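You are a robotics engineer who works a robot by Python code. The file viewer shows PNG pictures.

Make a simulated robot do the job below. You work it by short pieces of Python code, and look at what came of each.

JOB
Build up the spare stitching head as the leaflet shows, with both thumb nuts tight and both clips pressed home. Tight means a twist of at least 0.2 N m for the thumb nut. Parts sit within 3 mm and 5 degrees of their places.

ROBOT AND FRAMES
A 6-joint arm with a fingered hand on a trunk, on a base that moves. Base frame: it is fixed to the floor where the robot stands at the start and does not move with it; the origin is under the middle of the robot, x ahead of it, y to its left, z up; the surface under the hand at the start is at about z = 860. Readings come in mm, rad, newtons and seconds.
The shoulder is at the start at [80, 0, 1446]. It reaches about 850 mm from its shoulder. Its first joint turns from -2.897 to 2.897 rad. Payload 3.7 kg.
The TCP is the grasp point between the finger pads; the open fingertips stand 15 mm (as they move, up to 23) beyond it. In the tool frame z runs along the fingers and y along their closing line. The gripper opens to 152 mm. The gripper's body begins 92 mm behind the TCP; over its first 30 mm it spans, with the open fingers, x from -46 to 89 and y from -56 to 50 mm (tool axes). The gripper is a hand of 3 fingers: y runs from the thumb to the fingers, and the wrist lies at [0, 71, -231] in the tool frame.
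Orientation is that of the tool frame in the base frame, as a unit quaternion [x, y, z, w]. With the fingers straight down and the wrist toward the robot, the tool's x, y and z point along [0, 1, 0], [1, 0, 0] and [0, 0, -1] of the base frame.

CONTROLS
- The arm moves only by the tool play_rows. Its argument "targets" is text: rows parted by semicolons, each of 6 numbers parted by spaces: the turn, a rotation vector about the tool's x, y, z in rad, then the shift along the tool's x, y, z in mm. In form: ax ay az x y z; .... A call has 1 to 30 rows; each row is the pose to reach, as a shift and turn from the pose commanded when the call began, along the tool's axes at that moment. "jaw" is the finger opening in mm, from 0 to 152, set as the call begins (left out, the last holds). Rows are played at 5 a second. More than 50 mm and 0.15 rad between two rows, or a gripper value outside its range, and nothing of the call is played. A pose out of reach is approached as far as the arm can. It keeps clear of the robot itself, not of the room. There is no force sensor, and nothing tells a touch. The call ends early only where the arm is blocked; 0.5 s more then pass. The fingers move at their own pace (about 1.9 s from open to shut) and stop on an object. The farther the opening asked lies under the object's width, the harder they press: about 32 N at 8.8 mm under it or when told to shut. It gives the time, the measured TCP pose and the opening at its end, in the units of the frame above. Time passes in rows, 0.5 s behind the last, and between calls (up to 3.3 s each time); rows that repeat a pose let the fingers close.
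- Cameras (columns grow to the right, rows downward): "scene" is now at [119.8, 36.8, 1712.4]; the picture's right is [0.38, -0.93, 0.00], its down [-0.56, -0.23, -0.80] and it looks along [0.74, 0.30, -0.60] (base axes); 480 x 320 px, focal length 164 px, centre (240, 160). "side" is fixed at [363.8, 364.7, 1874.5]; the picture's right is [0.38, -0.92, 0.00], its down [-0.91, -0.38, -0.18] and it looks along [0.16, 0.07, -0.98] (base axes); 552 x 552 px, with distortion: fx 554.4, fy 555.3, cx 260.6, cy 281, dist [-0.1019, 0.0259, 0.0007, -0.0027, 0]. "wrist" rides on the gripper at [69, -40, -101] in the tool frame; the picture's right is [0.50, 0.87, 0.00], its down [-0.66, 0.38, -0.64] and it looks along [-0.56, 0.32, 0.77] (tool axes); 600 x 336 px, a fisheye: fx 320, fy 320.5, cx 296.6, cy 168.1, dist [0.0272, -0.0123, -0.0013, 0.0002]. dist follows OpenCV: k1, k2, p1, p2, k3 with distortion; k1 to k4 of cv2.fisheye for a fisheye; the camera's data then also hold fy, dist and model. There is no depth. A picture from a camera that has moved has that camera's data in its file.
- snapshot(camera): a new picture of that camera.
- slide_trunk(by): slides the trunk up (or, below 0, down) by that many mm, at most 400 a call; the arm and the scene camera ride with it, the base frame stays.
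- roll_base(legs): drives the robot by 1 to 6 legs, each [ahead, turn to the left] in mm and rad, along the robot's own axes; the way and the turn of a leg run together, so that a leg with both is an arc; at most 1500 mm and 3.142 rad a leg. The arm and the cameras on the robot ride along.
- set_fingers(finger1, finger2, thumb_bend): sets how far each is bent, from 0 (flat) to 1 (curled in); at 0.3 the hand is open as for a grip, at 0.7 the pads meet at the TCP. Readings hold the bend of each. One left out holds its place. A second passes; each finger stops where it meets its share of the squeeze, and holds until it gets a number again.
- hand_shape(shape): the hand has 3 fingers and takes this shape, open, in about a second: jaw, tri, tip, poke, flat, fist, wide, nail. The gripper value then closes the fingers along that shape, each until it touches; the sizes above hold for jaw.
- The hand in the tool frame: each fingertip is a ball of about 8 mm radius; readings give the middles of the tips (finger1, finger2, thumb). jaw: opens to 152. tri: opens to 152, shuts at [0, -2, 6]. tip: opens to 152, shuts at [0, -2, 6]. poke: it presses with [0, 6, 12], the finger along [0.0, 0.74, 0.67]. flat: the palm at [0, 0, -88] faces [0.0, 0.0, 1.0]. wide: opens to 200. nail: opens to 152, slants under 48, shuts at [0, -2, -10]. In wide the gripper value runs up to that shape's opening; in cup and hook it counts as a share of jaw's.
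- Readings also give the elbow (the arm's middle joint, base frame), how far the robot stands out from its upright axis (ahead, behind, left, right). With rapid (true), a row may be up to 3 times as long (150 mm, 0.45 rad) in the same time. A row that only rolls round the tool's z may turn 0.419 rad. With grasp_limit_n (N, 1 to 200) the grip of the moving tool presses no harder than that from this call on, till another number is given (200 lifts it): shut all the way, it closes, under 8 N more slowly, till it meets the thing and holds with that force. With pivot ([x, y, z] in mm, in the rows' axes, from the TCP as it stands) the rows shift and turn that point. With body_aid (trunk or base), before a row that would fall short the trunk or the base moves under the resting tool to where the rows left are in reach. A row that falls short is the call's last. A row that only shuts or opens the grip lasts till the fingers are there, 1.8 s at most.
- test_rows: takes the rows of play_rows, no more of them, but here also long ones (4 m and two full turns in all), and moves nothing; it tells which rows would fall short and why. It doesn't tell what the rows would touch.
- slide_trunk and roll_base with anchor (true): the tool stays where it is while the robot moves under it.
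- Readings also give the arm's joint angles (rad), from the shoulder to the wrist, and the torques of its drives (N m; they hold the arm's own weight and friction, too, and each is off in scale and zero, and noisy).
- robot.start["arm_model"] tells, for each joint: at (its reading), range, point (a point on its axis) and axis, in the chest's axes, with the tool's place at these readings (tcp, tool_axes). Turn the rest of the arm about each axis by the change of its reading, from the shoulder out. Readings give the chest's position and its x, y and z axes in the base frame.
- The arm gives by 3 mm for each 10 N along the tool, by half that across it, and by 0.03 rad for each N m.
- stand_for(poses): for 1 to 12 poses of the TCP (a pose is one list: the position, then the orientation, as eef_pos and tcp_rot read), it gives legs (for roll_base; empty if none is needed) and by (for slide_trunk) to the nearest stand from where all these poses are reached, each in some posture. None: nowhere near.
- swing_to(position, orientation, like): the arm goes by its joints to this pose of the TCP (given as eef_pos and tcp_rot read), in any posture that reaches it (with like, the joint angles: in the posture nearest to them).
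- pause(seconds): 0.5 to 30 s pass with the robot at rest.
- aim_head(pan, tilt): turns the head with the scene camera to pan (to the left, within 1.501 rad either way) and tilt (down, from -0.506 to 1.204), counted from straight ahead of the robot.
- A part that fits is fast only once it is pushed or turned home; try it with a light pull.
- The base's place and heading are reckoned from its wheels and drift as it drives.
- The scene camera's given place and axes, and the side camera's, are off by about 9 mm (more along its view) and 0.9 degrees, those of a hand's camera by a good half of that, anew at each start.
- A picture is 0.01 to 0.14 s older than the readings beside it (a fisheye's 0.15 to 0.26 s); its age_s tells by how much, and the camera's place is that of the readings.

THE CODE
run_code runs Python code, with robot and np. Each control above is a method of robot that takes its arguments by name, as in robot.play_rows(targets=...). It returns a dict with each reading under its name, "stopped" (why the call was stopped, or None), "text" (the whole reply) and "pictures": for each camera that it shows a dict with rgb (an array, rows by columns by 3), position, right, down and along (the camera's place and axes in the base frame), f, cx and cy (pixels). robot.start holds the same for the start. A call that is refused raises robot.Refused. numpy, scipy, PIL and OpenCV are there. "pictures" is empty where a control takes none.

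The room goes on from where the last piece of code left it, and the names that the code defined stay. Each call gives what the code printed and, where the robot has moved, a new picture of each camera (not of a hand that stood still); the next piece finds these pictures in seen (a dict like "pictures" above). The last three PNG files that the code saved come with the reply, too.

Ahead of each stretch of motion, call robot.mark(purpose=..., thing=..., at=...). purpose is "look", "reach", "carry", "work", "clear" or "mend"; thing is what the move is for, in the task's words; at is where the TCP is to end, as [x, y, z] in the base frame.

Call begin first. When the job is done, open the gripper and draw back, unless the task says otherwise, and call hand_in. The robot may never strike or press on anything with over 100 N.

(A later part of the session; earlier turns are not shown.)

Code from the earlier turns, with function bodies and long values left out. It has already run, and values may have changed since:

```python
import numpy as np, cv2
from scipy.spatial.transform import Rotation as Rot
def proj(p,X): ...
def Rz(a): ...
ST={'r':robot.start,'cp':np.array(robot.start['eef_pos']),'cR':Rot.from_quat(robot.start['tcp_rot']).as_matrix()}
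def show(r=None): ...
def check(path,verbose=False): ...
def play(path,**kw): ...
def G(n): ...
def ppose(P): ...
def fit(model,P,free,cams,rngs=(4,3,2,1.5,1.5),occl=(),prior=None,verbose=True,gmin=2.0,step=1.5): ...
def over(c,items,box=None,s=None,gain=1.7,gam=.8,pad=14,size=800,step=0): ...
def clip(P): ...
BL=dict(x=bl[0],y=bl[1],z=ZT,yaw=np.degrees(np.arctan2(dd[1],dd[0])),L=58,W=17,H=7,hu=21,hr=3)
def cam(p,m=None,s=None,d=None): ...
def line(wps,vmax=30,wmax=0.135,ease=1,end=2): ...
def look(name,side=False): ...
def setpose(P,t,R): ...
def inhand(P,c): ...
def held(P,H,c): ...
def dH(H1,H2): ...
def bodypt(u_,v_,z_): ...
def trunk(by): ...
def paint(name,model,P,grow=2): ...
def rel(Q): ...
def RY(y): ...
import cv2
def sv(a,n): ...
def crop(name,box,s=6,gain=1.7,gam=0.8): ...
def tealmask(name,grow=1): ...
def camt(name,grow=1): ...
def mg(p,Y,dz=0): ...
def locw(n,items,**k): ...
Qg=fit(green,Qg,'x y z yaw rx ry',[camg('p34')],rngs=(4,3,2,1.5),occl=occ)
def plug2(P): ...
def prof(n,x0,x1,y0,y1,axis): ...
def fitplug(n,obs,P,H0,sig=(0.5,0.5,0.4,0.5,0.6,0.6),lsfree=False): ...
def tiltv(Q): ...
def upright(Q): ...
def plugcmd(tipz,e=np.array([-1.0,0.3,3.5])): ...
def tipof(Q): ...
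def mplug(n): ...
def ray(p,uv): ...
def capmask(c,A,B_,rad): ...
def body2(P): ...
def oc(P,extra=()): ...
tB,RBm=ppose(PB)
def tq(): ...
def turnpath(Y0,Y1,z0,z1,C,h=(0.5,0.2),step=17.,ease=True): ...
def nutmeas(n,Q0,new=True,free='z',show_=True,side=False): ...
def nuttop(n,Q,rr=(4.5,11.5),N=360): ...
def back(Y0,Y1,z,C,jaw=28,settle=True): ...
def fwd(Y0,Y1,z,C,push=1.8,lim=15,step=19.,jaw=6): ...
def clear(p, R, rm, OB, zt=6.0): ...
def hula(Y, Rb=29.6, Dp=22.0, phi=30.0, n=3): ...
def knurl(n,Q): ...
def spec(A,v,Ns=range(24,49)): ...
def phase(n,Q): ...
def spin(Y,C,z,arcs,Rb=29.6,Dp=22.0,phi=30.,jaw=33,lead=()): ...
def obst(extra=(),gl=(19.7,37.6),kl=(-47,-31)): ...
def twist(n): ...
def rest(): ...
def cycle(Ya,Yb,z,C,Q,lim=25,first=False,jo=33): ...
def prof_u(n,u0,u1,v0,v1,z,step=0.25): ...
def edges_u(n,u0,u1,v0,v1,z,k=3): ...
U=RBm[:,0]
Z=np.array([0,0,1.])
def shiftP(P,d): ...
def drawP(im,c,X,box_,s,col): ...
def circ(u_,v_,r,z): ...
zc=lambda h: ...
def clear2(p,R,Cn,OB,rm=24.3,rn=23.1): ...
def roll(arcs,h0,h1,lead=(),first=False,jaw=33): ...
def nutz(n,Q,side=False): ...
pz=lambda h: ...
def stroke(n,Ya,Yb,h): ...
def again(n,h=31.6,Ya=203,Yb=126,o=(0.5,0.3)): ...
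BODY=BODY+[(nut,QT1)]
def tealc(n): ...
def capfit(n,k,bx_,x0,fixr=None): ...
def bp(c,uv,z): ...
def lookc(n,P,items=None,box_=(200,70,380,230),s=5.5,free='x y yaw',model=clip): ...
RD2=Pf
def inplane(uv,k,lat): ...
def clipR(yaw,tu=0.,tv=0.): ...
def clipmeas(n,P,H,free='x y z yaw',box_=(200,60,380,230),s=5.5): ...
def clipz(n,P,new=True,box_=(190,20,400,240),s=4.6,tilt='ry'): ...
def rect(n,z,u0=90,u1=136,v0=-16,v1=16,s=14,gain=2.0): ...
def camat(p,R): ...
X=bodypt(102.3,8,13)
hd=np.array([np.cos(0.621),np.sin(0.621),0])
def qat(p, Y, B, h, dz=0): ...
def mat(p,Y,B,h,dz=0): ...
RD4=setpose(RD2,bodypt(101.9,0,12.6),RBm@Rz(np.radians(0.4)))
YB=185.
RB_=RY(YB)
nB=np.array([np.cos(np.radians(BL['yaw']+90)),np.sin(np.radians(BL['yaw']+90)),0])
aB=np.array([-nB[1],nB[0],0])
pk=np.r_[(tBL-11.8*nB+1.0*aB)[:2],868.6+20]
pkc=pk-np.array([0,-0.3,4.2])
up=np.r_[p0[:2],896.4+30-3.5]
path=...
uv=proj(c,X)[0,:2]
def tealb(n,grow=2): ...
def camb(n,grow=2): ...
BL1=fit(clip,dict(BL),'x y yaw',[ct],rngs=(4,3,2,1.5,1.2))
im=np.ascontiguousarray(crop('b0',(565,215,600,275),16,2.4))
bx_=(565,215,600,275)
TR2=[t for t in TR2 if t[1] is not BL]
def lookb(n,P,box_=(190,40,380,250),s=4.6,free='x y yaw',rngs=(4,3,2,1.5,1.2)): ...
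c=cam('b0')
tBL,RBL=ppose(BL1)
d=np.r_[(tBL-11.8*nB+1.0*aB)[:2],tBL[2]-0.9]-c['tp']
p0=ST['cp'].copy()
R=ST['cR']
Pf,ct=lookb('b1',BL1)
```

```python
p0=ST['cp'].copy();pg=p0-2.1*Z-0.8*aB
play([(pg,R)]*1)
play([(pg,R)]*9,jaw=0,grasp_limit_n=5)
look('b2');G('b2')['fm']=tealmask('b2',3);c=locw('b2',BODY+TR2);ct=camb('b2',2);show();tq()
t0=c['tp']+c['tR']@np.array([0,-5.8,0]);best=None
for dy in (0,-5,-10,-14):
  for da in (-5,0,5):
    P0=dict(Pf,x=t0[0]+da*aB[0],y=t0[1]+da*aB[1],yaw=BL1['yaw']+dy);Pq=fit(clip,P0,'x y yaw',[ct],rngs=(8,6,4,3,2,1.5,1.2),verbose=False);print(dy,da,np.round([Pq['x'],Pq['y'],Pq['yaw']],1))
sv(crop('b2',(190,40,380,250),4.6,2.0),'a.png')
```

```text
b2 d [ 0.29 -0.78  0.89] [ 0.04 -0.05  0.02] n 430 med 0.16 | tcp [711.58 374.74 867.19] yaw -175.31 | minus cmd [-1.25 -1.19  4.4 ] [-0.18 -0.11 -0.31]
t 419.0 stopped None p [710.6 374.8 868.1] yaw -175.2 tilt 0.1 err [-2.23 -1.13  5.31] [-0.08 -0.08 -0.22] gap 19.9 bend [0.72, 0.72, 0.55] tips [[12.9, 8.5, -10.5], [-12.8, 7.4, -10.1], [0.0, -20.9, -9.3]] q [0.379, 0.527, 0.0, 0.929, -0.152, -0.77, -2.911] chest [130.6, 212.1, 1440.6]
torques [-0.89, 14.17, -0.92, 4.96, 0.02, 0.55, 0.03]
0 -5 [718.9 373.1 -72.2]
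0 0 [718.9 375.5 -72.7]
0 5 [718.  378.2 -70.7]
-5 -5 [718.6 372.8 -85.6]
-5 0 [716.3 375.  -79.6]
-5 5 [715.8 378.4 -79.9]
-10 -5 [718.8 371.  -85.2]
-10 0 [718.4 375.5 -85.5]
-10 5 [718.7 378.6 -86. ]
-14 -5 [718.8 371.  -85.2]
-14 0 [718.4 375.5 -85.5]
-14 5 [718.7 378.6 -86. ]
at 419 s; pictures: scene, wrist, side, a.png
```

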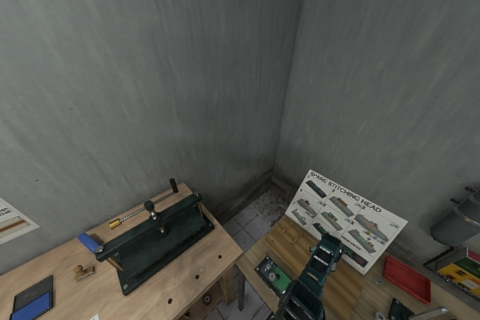

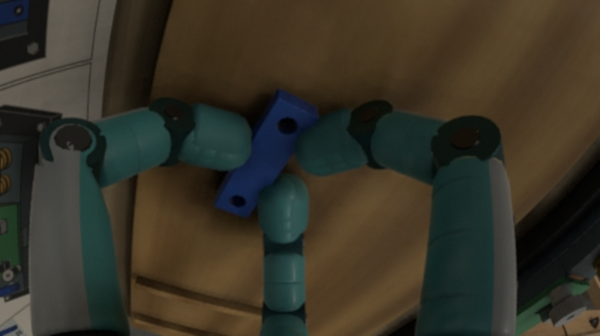

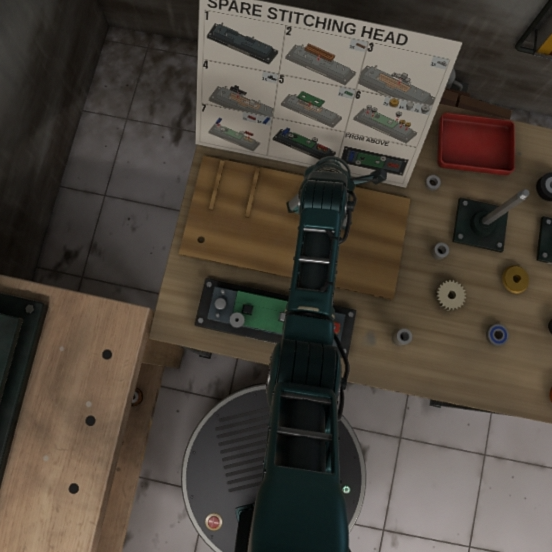

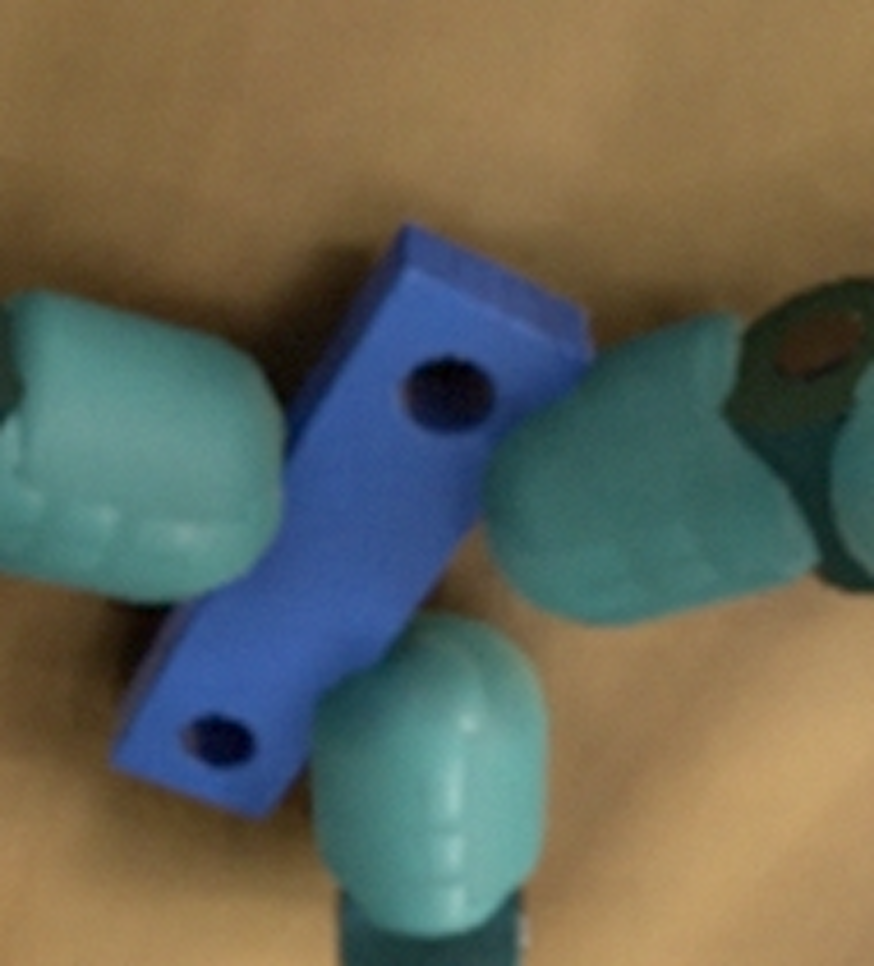

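```python
BL2=fit(clip,dict(Pf,x=718.4,y=375.5,yaw=-85.5),'x y yaw',[ct],rngs=(3,2,1.5,1.2));Hb=inhand(BL2,ct);print(Hb[0])
sv(over(ct,[(clip,BL2)],box=(200,70,360,230),s=6),'b.png')
robot.mark(purpose='carry',thing='blue clip',at=[float(x) for x in bodypt(-93.5,0,17)])
p0=ST['cp'].copy()
play([(p0+z*Z,RY(185-y)) for z,y in ((4,0),(11,0),(19,0),(27,1))]);rest()
look('b3');Q=held(BL2,Hb,cam('b3'));G('b3')['fm']=tealmask('b3',3);paint('b3',clip,Q,6);c=locw('b3',BODY+TR2);ct=camb('b3',2);show()
Q=held(BL2,Hb,ct);Qf=fit(clip,dict(Q),'x y z yaw rx ry',[ct],rngs=(4,3,2,1.5,1.2));print(dH(Hb,inhand(Qf,ct)),tiltv(Qf))
sv(over(ct,[(clip,Qf)],box=(200,70,360,230),s=6),'a.png')
```

```text
clip x=718.40(0.07) y=375.47(0.10) yaw=-85.50(0.20) | [('b2', 73, 0.34)]
[-0.16 -6.86 -1.86]
b3 d [ 0.66 -0.6   0.61] [-0.02 -0.11 -0.1 ] n 685 med 0.19 | tcp [712.27 375.29 893.76] yaw -176.31 | minus cmd [-0.56 -0.64  3.97] [-0.19 -0.17 -0.31]
t 420.8 stopped None p [711.4 376.2 893.5] yaw -176.2 tilt 0.2 err [-1.43  0.27  3.71] [-0.16 -0.17 -0.19] gap 19.2 bend [0.73, 0.72, 0.55] tips [[13.1, 6.9, -10.9], [-12.8, 7.4, -10.1], [-0.2, -22.3, -9.6]] q [0.375, 0.51, 0.0, 1.065, -0.152, -0.887, -2.906] chest [130.6, 212.2, 1440.6]
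clip x=719.19(0.21) y=377.23(0.48) z=892.12(0.64) yaw=-86.16(0.19) rx=5.65(0.76) ry=-0.36(0.65) | [('b3', 90, 0.2)]
(array([-1.32,  0.17, -3.51]), array([ 5.59, -0.33,  0.34])) [-1.  -5.6]
at 421 s; pictures: scene, wrist, side, b.png, a.png
```

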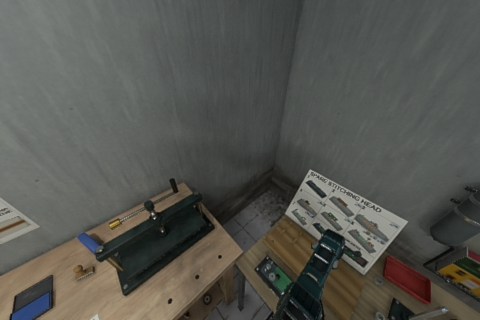

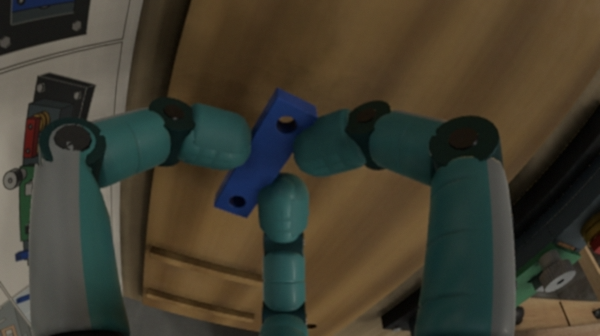

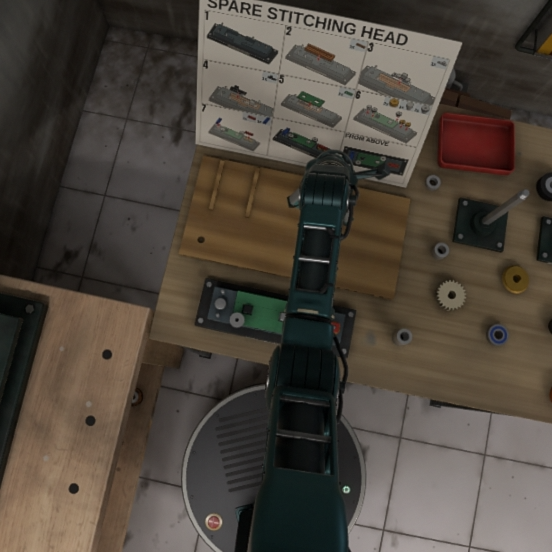

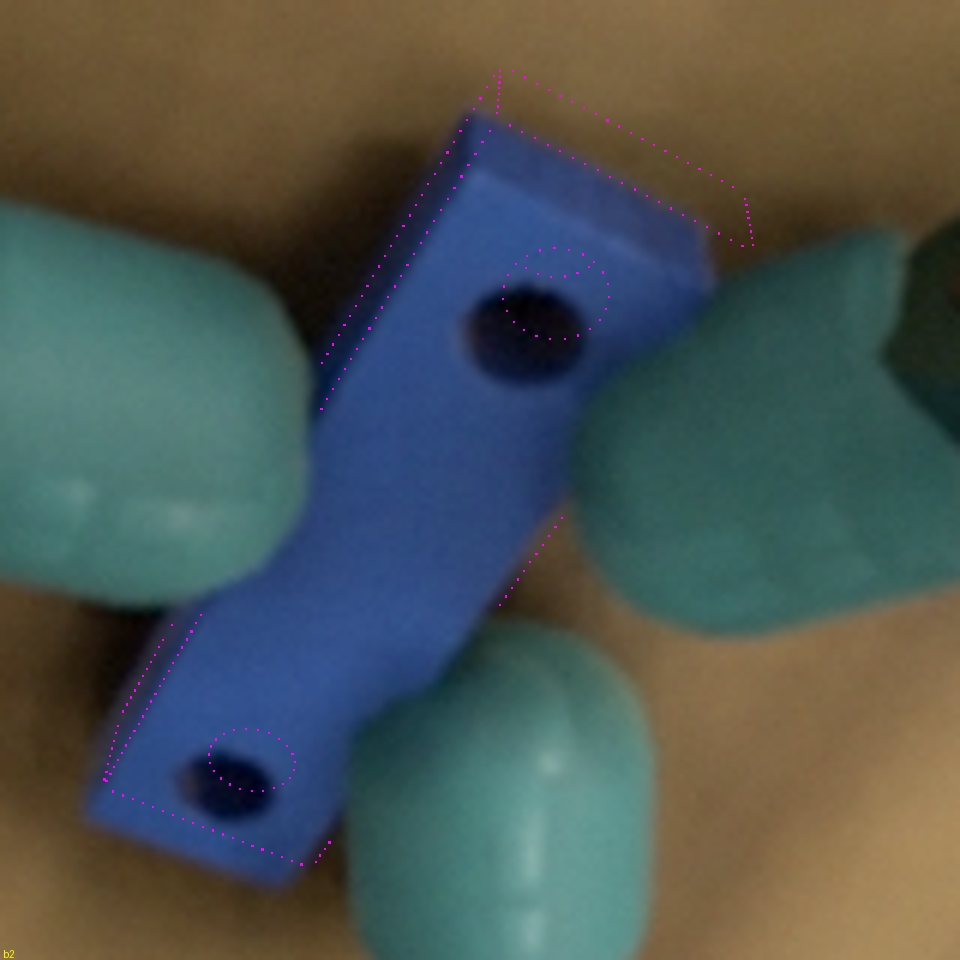

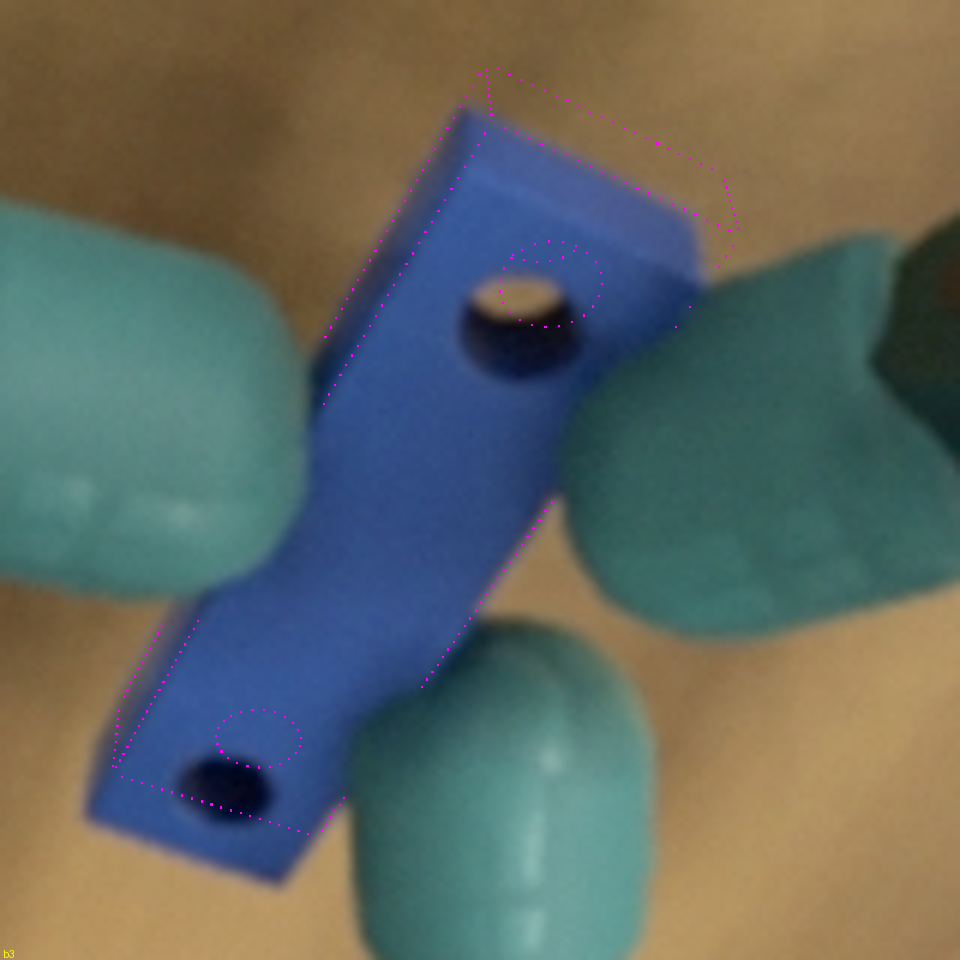

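```python
c2=camb('b2',2);BL2=fit(clip,dict(Pf,x=718.4,y=378.6,yaw=-85.8),'x y yaw',[c2],rngs=(3,2,1.5,1.2));Hb=inhand(BL2,c2);print(Hb[0])
BL2b=fit(clip,dict(BL2),'x y z yaw rx ry',[c2],rngs=(2,1.5,1.2));print(inhand(BL2b,c2)[0])
sv(over(c2,[(clip,BL2)],box=(200,70,360,230),s=6),'b.png')
Q=held(BL2,Hb,ct);Qf=fit(clip,dict(Q),'x y z yaw rx ry',[ct],rngs=(3,2,1.5,1.2));print(dH(Hb,inhand(Qf,ct)),tiltv(Qf),inhand(Qf,ct)[0])
Qg=fit(clip,dict(Q),'x y z yaw',[ct],rngs=(3,2,1.5,1.2));print(inhand(Qg,ct)[0])
sv(over(ct,[(clip,Qf)],box=(200,70,360,230),s=6),'a.png')
```

```text
clip x=718.69(0.06) y=378.56(0.07) yaw=-86.03(0.16) | [('b2', 119, 0.41)]
[-3.22 -7.4  -1.87]
Traceback (most recent call last):
  File "code284", line 2, in <module>
    BL2b=fit(clip,dict(BL2),'x y z yaw rx ry',[c2],rngs=(2,1.5,1.2));print(inhand(BL2b,c2)[0])
KeyError: 'rx'
at 421 s; pictures: none, as the robot has not moved
```

```python
BL2=dict(BL2,rx=0.,ry=0.)
BL2b=fit(clip,dict(BL2),'x y z yaw rx ry',[c2],rngs=(2,1.5,1.2));print(inhand(BL2b,c2)[0])
sv(over(c2,[(clip,BL2)],box=(200,70,360,230),s=6),'b.png')
Q=held(BL2,Hb,ct);Qf=fit(clip,dict(Q),'x y z yaw rx ry',[ct],rngs=(3,2,1.5,1.2));print(dH(Hb,inhand(Qf,ct)),tiltv(Qf),inhand(Qf,ct)[0])
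Qg=fit(clip,dict(Q),'x y z yaw',[ct],rngs=(3,2,1.5,1.2));print(inhand(Qg,ct)[0])
sv(over(ct,[(clip,Qf)],box=(200,70,360,230),s=6),'a.png')
```

```text
clip x=718.55(0.17) y=379.55(0.32) z=867.88(0.45) yaw=-86.27(0.16) rx=4.56(0.74) ry=1.72(0.47) | [('b2', 129, 0.23)]
[-4.22 -7.34 -0.69]
clip x=719.12(0.14) y=380.99(0.32) z=892.93(0.47) yaw=-87.28(0.17) rx=5.44(0.72) ry=3.85(0.53) | [('b3', 128, 0.22)]
(array([-2.02, -0.22, -2.7 ]), array([ 5.4 ,  3.85, -0.24])) [ 3.1 -5.9] [-5.25 -7.2   0.82]
clip x=719.75(0.09) y=378.64(0.18) z=896.51(0.28) yaw=-86.47(0.16) | [('b3', 120, 0.48)]
[-2.85 -7.69 -2.75]
at 421 s; pictures: b.png, a.png
```

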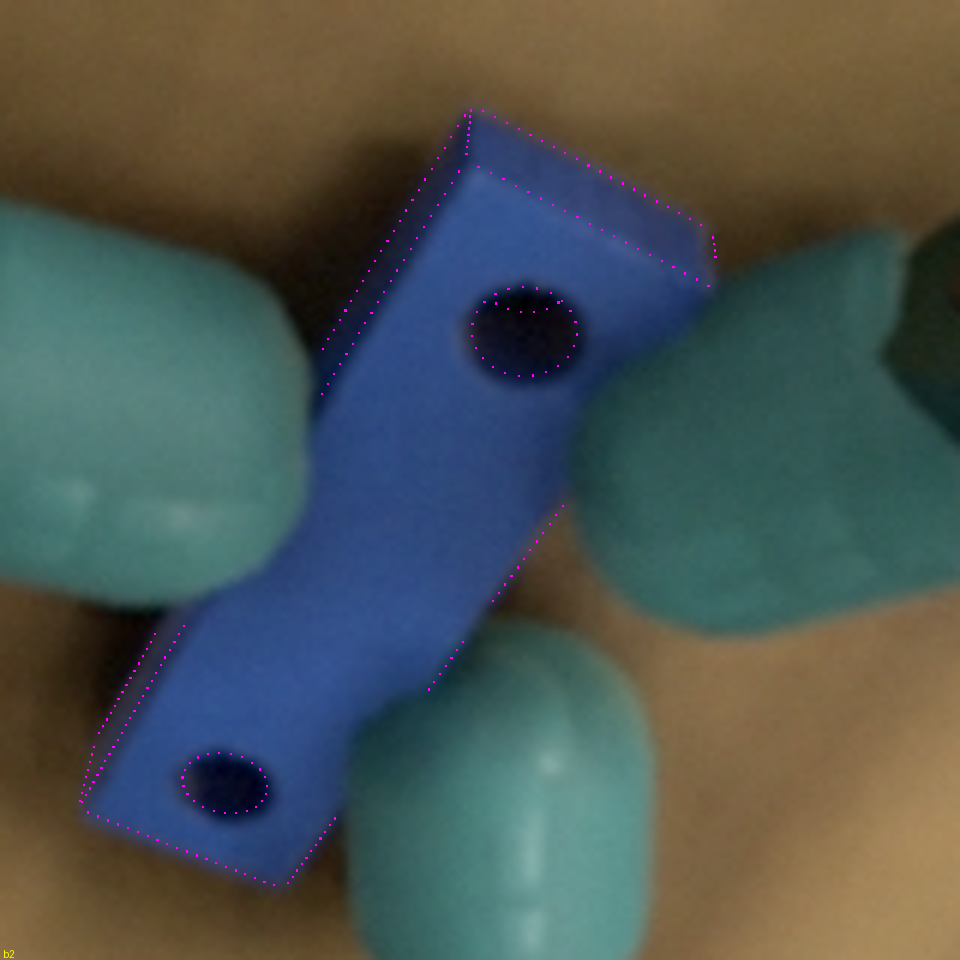

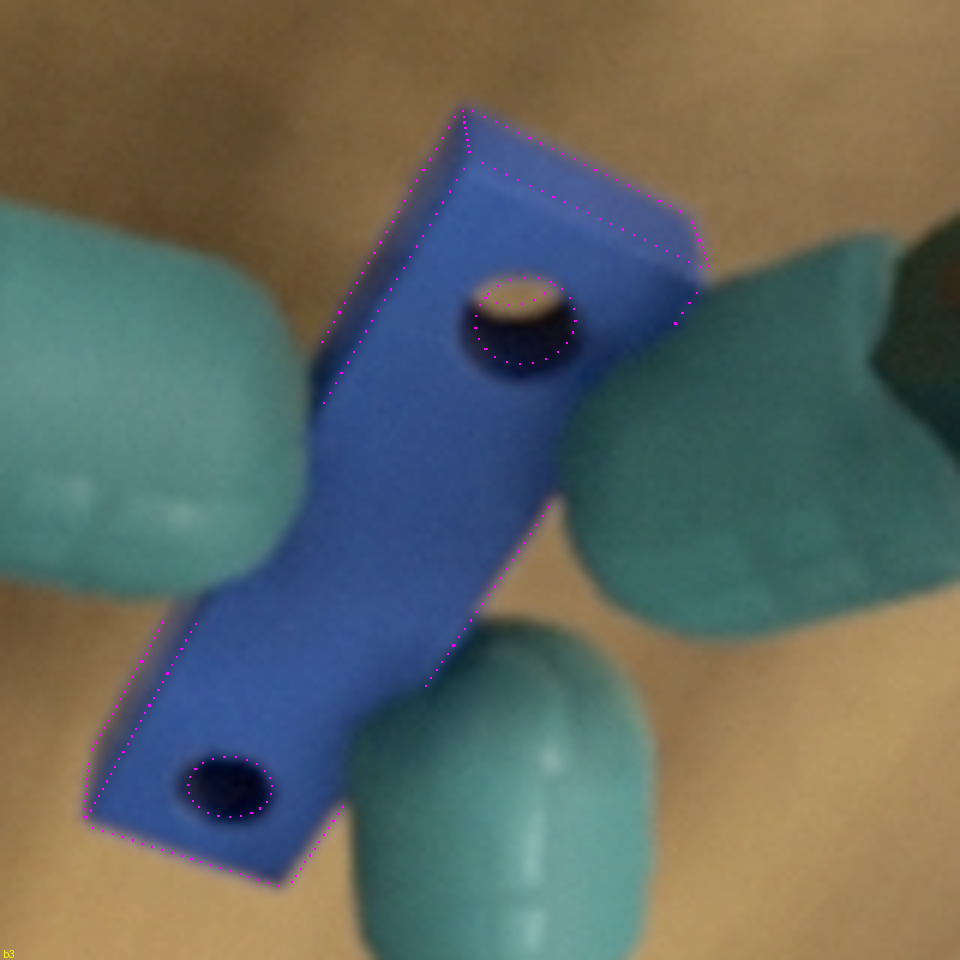

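```python
cb0,cb1=camb('b0',2),camb('b1',2)
BLm=fit(clip,dict(BL1,hr=3.35,W=16.0,rx=0.,ry=0.),'x y z yaw L W H hu hr',[cb0,cb1],rngs=(2,1.5,1.2))
BLn=fit(clip,dict(BLm,L=58.0,W=16.0,H=7.0,hr=3.4,hu=21.0),'x y z yaw',[cb0,cb1],rngs=(2,1.5,1.2))
print(fit(clip,dict(BLn),'x y z yaw rx ry',[cb1],rngs=(2,1.5,1.2)) is None)
dims={k:BLm[k] for k in ('L','W','H','hu','hr')}
for nm,cc,P0 in (('b2',c2,BL2),('b3',ct,Q)):
    for dd in (dims,dict(L=58.0,W=16.0,H=7.0,hr=3.4,hu=21.0)):
        Pq=fit(clip,dict(P0,**dd,rx=4.,ry=0.),'x y z yaw rx ry',[cc],rngs=(2,1.5,1.2,1.2));print('   in tool',inhand(Pq,cc)[0])
sv(over(ct,[(clip,Pq)],box=(205,80,330,225),s=7.5),'a.png');sv(crop('b3',(205,80,330,225),7.5,2.6),'b.png')
```

```text
clip x=723.41(0.22) y=378.57(0.55) z=868.07(0.89) yaw=-70.59(0.08) L=58.70(0.48) W=16.17(0.14) H=7.37(0.20) hu=21.19(0.18) hr=3.39(0.05) | [('b0', 156, 0.18), ('b1', 149, 0.16)]
clip x=723.73(0.04) y=377.76(0.09) z=869.58(0.16) yaw=-70.60(0.08) | [('b0', 155, 0.23), ('b1', 147, 0.16)]
clip x=723.71(0.15) y=377.66(0.23) z=869.62(0.33) yaw=-70.55(0.10) rx=-0.23(1.07) ry=-0.02(0.31) | [('b1', 147, 0.17)]
False
clip x=718.50(0.16) y=379.67(0.30) z=867.63(0.42) yaw=-86.06(0.14) rx=3.67(0.66) ry=0.75(0.40) | [('b2', 142, 0.2)]
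   in tool [-4.35 -7.3  -0.44]
clip x=718.99(0.17) y=378.61(0.31) z=869.38(0.44) yaw=-86.02(0.14) rx=4.03(0.72) ry=0.50(0.42) | [('b2', 138, 0.22)]
   in tool [-3.24 -7.71 -2.19]
clip x=719.11(0.14) y=381.07(0.34) z=892.82(0.49) yaw=-86.96(0.16) rx=4.46(0.72) ry=2.36(0.52) | [('b3', 141, 0.29)]
   in tool [-5.33 -7.19  0.93]
clip x=719.66(0.17) y=379.87(0.46) z=894.83(0.63) yaw=-86.83(0.19) rx=5.09(0.76) ry=1.94(0.63) | [('b3', 138, 0.32)]
   in tool [-4.08 -7.67 -1.07]
at 421 s; pictures: a.png, b.png
```

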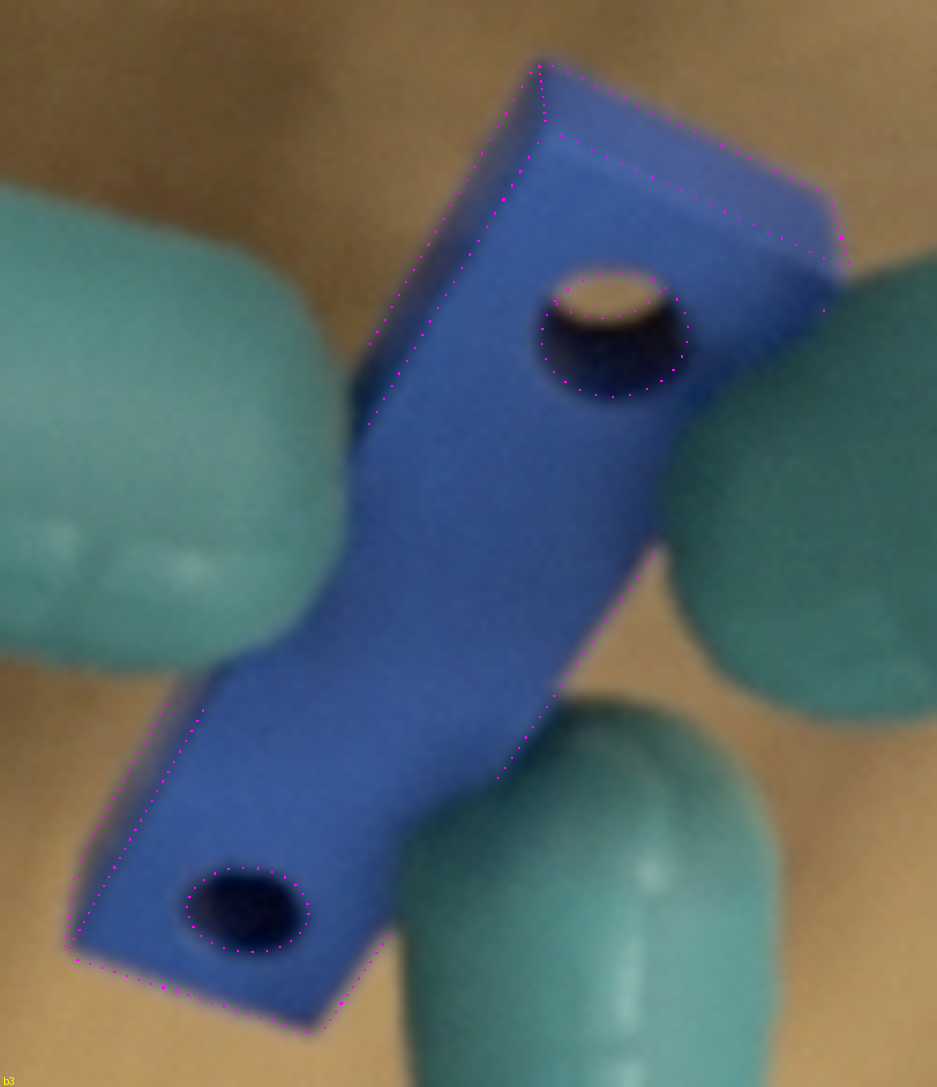

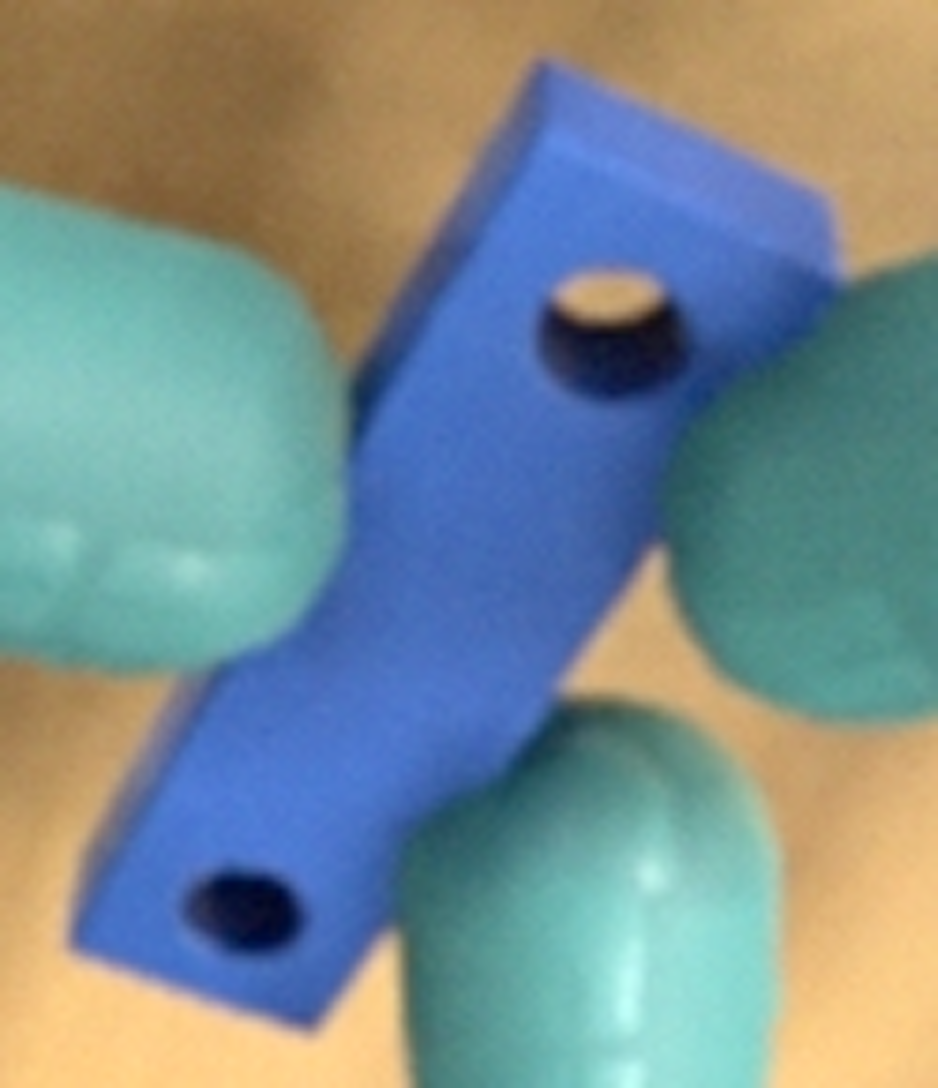

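```python
rows_=[]
for v_ in (21.1,-21.1):
    ims=[]
    for n in ('p1','s7','s4','t39','n7'):
        c=cam(n);uv=proj(c,bodypt(-87.07,v_,15))[0,:2];bx_=(int(uv[0])-14,int(uv[1])-16,int(uv[0])+14,int(uv[1])+16)
        im=np.ascontiguousarray(crop(n,bx_,12,2.0))
        drawP(im,c,circ(-87.07,v_,1.9,17.4),bx_,12,(0,255,0));drawP(im,c,circ(-87.07,v_,1.9,20),bx_,12,(255,0,255));drawP(im,c,circ(-87.07,v_,3,0),bx_,12,(255,255,0));ims.append(im)
    rows_.append(np.hstack(ims))
sv(np.vstack(rows_),'a.png')
```

```text
at 421 s; pictures: a.png
```

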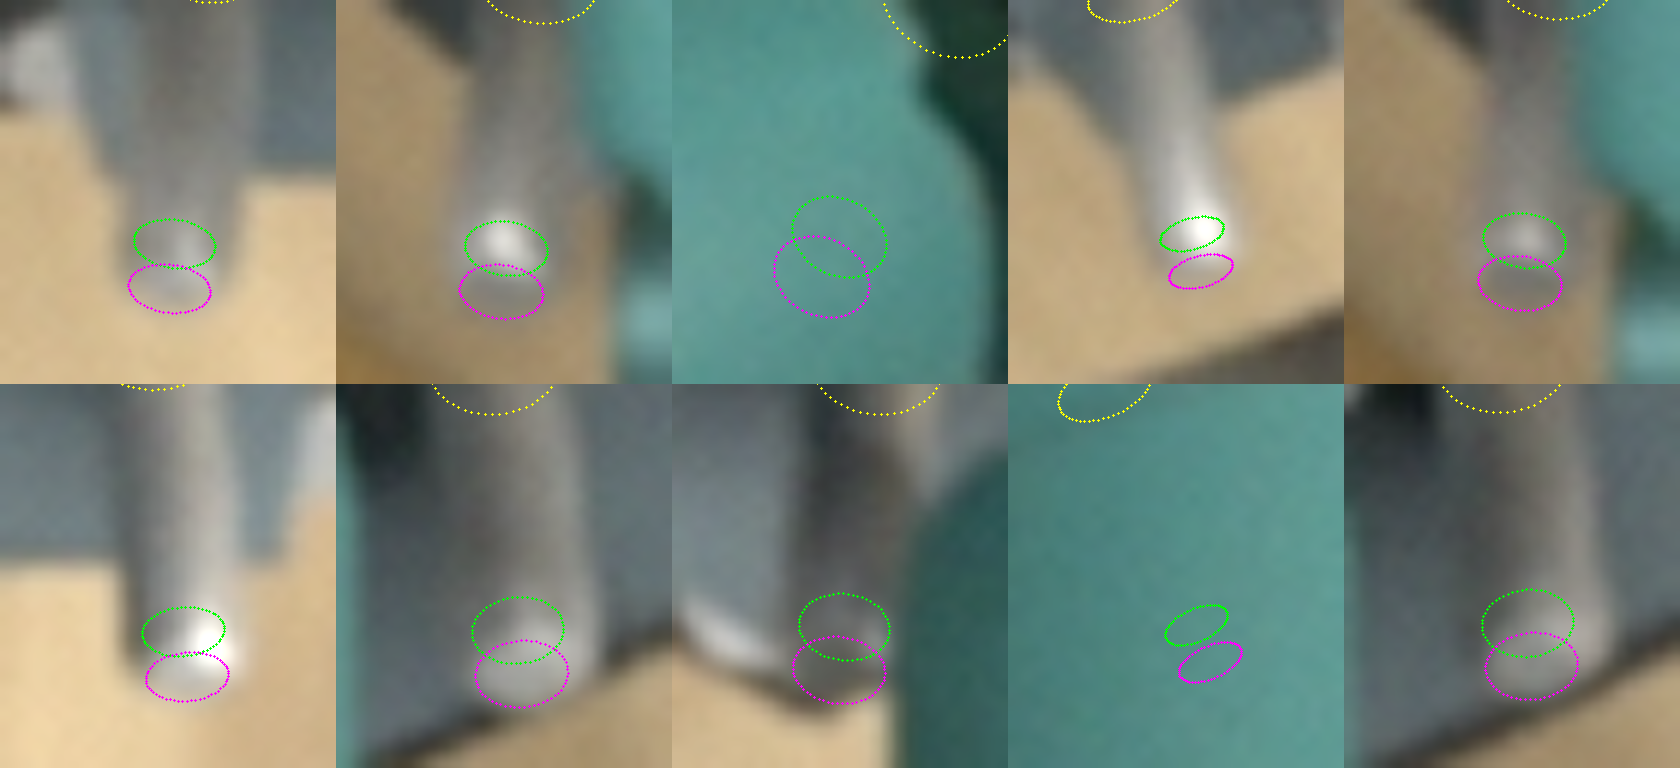

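```python
print([k for k in ST['r'].keys()])
BLd=dict(L=58.3,W=16.1,H=7.1,hr=3.4,hu=21.1)
Pq=fit(clip,dict(Q,**BLd,rx=4.5,ry=1.),'x y z yaw rx ry',[ct],rngs=(2,1.5,1.2,1.2));Pq2=fit(clip,dict(BL2,**BLd,rx=4.,ry=0.),'x y z yaw rx ry',[c2],rngs=(2,1.5,1.2,1.2))
Ha,Hb2=inhand(Pq,ct),inhand(Pq2,c2);print(Ha[0],Hb2[0],dH(Hb2,Ha))
Rm=Hb2[1]@Rot.from_rotvec(Rot.from_matrix(Hb2[1].T@Ha[1]).as_rotvec()*0.6).as_matrix();Hb=(Ha[0]*0.5+Hb2[0]*0.5,Rm);BL3=Pq
# hand vertical; clip's long axis along v
ax_=RY(100.5)@Hb[1][:,0];yawc=np.degrees(np.arctan2(ax_[1],ax_[0]));print('clip yaw at Y=100.5',yawc)
YP=100.5+((-79.55-90-yawc+180)%360-180);print('YP',YP)
RP=RY(YP);pTb=bodypt(-87.07,-0.2,31)-RP@Hb[0];print(pTb)
BK=105.;pA=pTb+BK*hd-np.array([-1,0,3.8]);print(pA,mg(pA,YP,25),mg(pA-[0,0,25],YP,25),mg(pA-[0,0,40]-21*U,YP,25))
```

```text
['stopped', 'text', 'time_s', 'eef_pos', 'tcp_rot', 'finger_gap', 'shape', 'bend', 'fingertips', 'joint angles', 'joint torques', 'elbow', 'trunk travel left (down, up)', 'robot x, y, heading', 'stands out', 'chest position', 'chest axes', 'head pan, tilt', 'pictures']
clip x=719.40(0.16) y=380.49(0.39) z=893.89(0.56) yaw=-86.90(0.18) rx=5.07(0.76) ry=2.28(0.58) | [('b3', 137, 0.29)]
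clip x=718.79(0.17) y=379.06(0.31) z=868.69(0.44) yaw=-86.04(0.14) rx=3.95(0.72) ry=0.60(0.42) | [('b2', 138, 0.21)]
[-4.73 -7.44 -0.13] [-3.71 -7.54 -1.5 ] (array([-1.  , -0.2 , -1.38]), array([1.06, 1.71, 0.1 ]))
clip yaw at Y=100.5 -170.08683017103317
YP 101.03683017103316
[459.19 479.74 926.58]
[545.59 540.83 922.78] 0.12 0.24 -9
at 421 s; pictures: none, as the robot has not moved
```

```python
robot.mark(purpose='carry',thing='blue clip',at=[float(x) for x in bodypt(-94.6,-4.3,20)])
trunk(25);print(ST['r']['chest position'],ST['r']['trunk travel left (down, up)'],ST['r']['robot x, y, heading'])
p0=ST['cp'].copy();R=ST['cR']
path=line([(p0,R),(p0*0.7+pA*0.3+[-14,-6,7],RY(158)),(p0*0.3+pA*0.7+[-14,-6,4],RY(126)),(pA,RP)],vmax=30,wmax=0.13);print(len(path),check(path));assert check(path)>0.02
play(path);show()
b0=np.array(ST['r']['robot x, y, heading']);e0=np.array(ST['r']['eef_pos'])
ST['r']=robot.roll_base(legs=[[-BK,0]]);b1=np.array(ST['r']['robot x, y, heading']);print(b0,b1,ST['r']['stopped'])
Rd=Rz(b1[2]-b0[2]);ST['cp']=np.r_[b1[:2],0]+Rd@(ST['cp']-np.r_[b0[:2],0]);ST['cR']=Rd@ST['cR'];rest();show()
look('b4',True);G('b4')['fm']=tealmask('b4',3);Q=held(BL3,Hb,cam('b4'));paint('b4',clip,Q,6)
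sv(over(camb('b4'),[(clip,Q)]+BODY,box=(0,0,600,336),s=2.6),'a.png')
```

```text
[130.8, 213.0, 1462.3] [-824.0, 16.0] [130.6, 211.7, 0.621]
13 0.1097837196320679
t 424.9 stopped None p [543.9 540.8 926.6] yaw 100.7 tilt 0.1 err [-1.69 -0.03  3.82] [ 0.11  0.01 -0.37] gap 19.2 bend [0.72, 0.72, 0.55] tips [[13.1, 6.7, -11.3], [-11.5, 6.7, -10.4], [0.2, -21.3, -10.1]] q [-0.185, 0.614, 0.0, 0.913, -0.588, -1.918, -1.042] chest [130.6, 213.0, 1462.3]
[130.6  211.7    0.62] [ 45.5  152.1    0.62] None
t 427.2 stopped None p [460.1 478.7 927.6] yaw 100.7 tilt 0.2 err [-1.38 -1.29  4.82] [-0.1  -0.12 -0.2 ] gap 18.9 bend [0.72, 0.72, 0.55] tips [[13.1, 6.7, -11.3], [-11.5, 6.7, -10.4], [0.2, -21.3, -10.1]] q [-0.187, 0.616, 0.0, 0.909, -0.592, -1.918, -1.042] chest [44.4, 151.8, 1462.1]
at 427 s; pictures: scene, wrist, side, a.png
```

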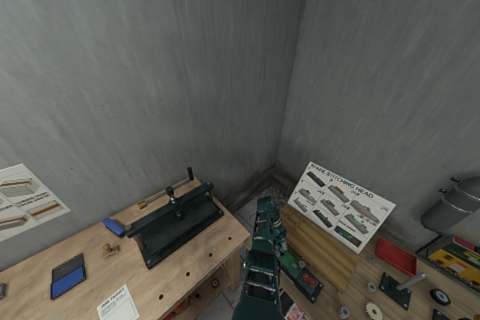

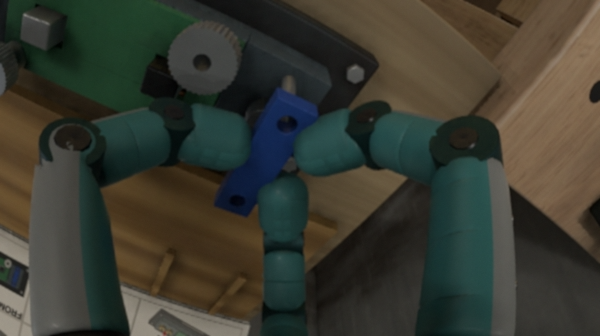

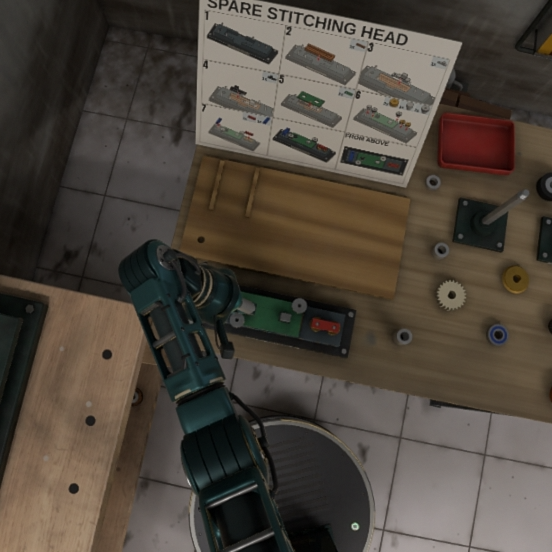

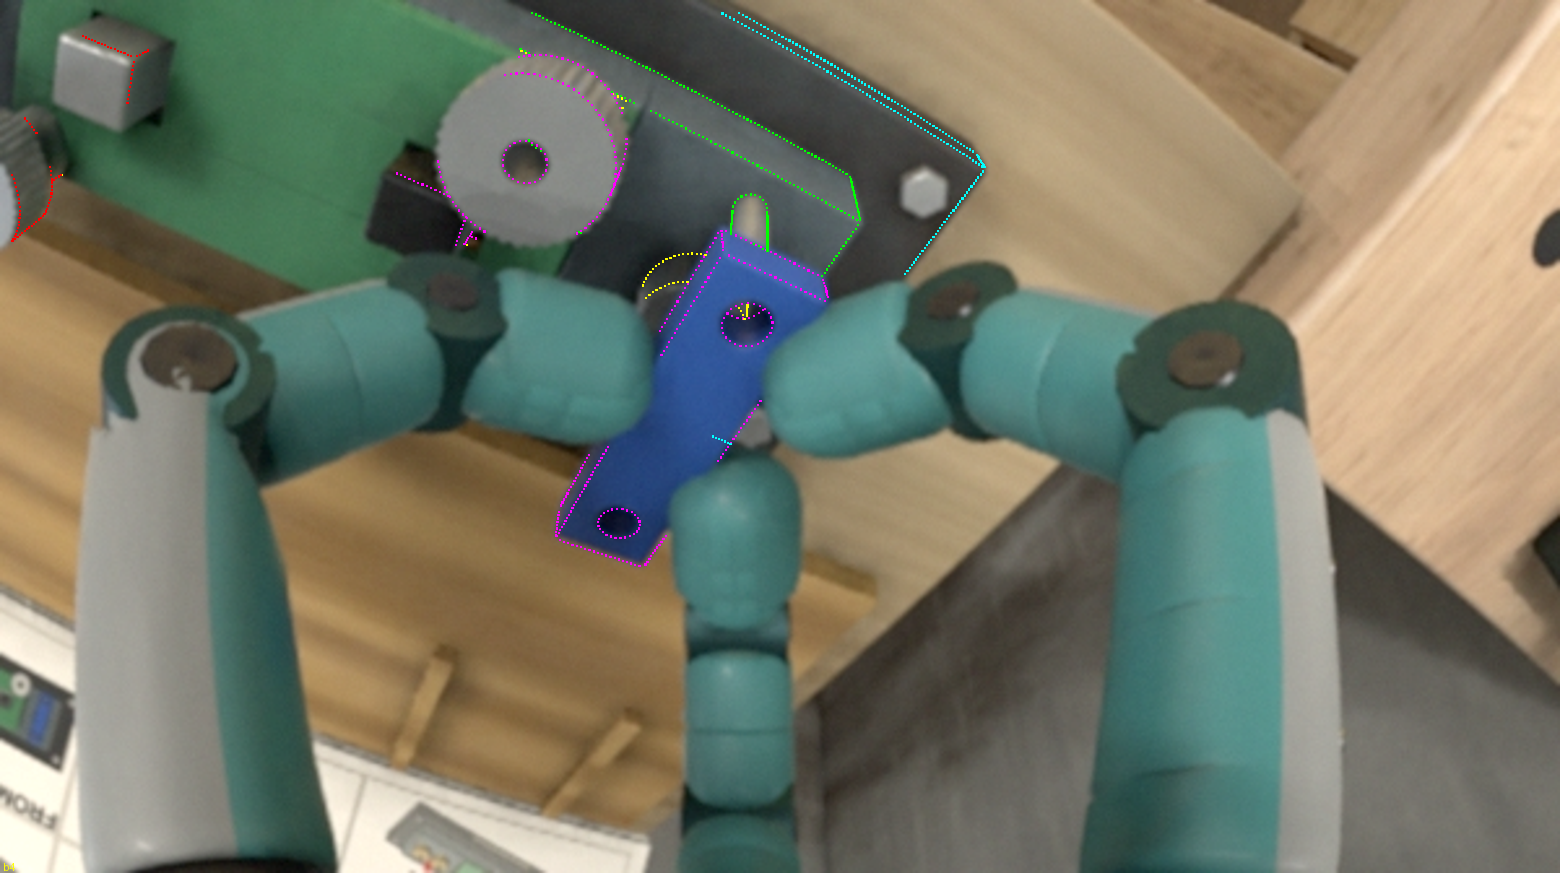

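```python
BODY=BODY+[(clip,RD4)]
def bmeas(n,H,new=True,box_=(170,20,390,240),s=4.6):
    if new: look(n)
    G(n)['fm']=tealmask(n,3);G(n).pop('fm0',None);Q=held(BL3,H,cam(n));paint(n,clip,Q,5);c=locw(n,BODY+TR2);ct=camb(n,2)
    Q=held(BL3,H,ct)
    def holes(P): t,R_=ppose(P);return [np.round(RBm.T@(t+R_@np.array([s_*21.1,0,0])-tB),2) for s_ in (1,-1)]
    print('as held',np.round(rel(Q)[0],2),'tilt',tiltv(Q),holes(Q))
    Qf=fit(clip,dict(Q),'x y z yaw rx ry',[ct],rngs=(3,2,1.5,1.2),verbose=False);print('fit6',np.round(rel(Qf)[0],2),'tilt',tiltv(Qf),holes(Qf),'slip',dH(H,inhand(Qf,ct)))
    Qg=fit(clip,dict(Q),'x y yaw',[ct],rngs=(3,2,1.5,1.2),verbose=False);print('fit3',np.round(rel(Qg)[0],2),holes(Qg))
    print('tcp',np.round(RBm.T@(ct['tp']-tB),2));show();tq()
    sv(over(ct,[(clip,Qg)]+BODY,box=box_,s=s),'a.png');sv(crop(n,box_,s,2.2),'b.png');return Q,Qf,Qg,ct
Q,Qf,Qg,ct=bmeas('b4',Hb,new=False)
```

```text
b4 d [ 0.38 -0.13 -1.29] [0.01 0.12 0.08] n 540 med 0.22 | tcp [459.55 478.84 926.47] yaw 100.77 | minus cmd [-1.93 -1.14  3.69] [ 0.02  0.07 -0.1 ]
as held [-86.1   -0.05  30.88] tilt [-4.5 -1.7] [array([-86.2 , -21.14,  30.24]), array([-86.  ,  21.04,  31.53])]
fit6 [-85.83  -0.63  31.19] tilt [-3.7 -1.1] [array([-85.91, -21.72,  30.8 ]), array([-85.76,  20.47,  31.59])] slip (array([0.57, 0.3 , 0.3 ]), array([-0.74, -0.66,  0.12]))
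fit3 [-85.83  -0.37  30.88] [array([-85.96, -21.46,  30.24]), array([-85.69,  20.72,  31.53])]
tcp [-93.57  -4.31  30.08]
t 427.2 stopped None p [460.1 478.7 927.6] yaw 100.7 tilt 0.2 err [-1.38 -1.29  4.82] [-0.1  -0.12 -0.2 ] gap 18.9 bend [0.72, 0.72, 0.55] tips [[13.1, 6.7, -11.3], [-11.5, 6.7, -10.4], [0.2, -21.3, -10.1]] q [-0.187, 0.616, 0.0, 0.909, -0.592, -1.918, -1.042] chest [44.4, 151.8, 1462.1]
torques [-0.79, 15.04, -0.83, 5.0, -0.35, -0.25, -0.05]
at 427 s; pictures: a.png, b.png
```

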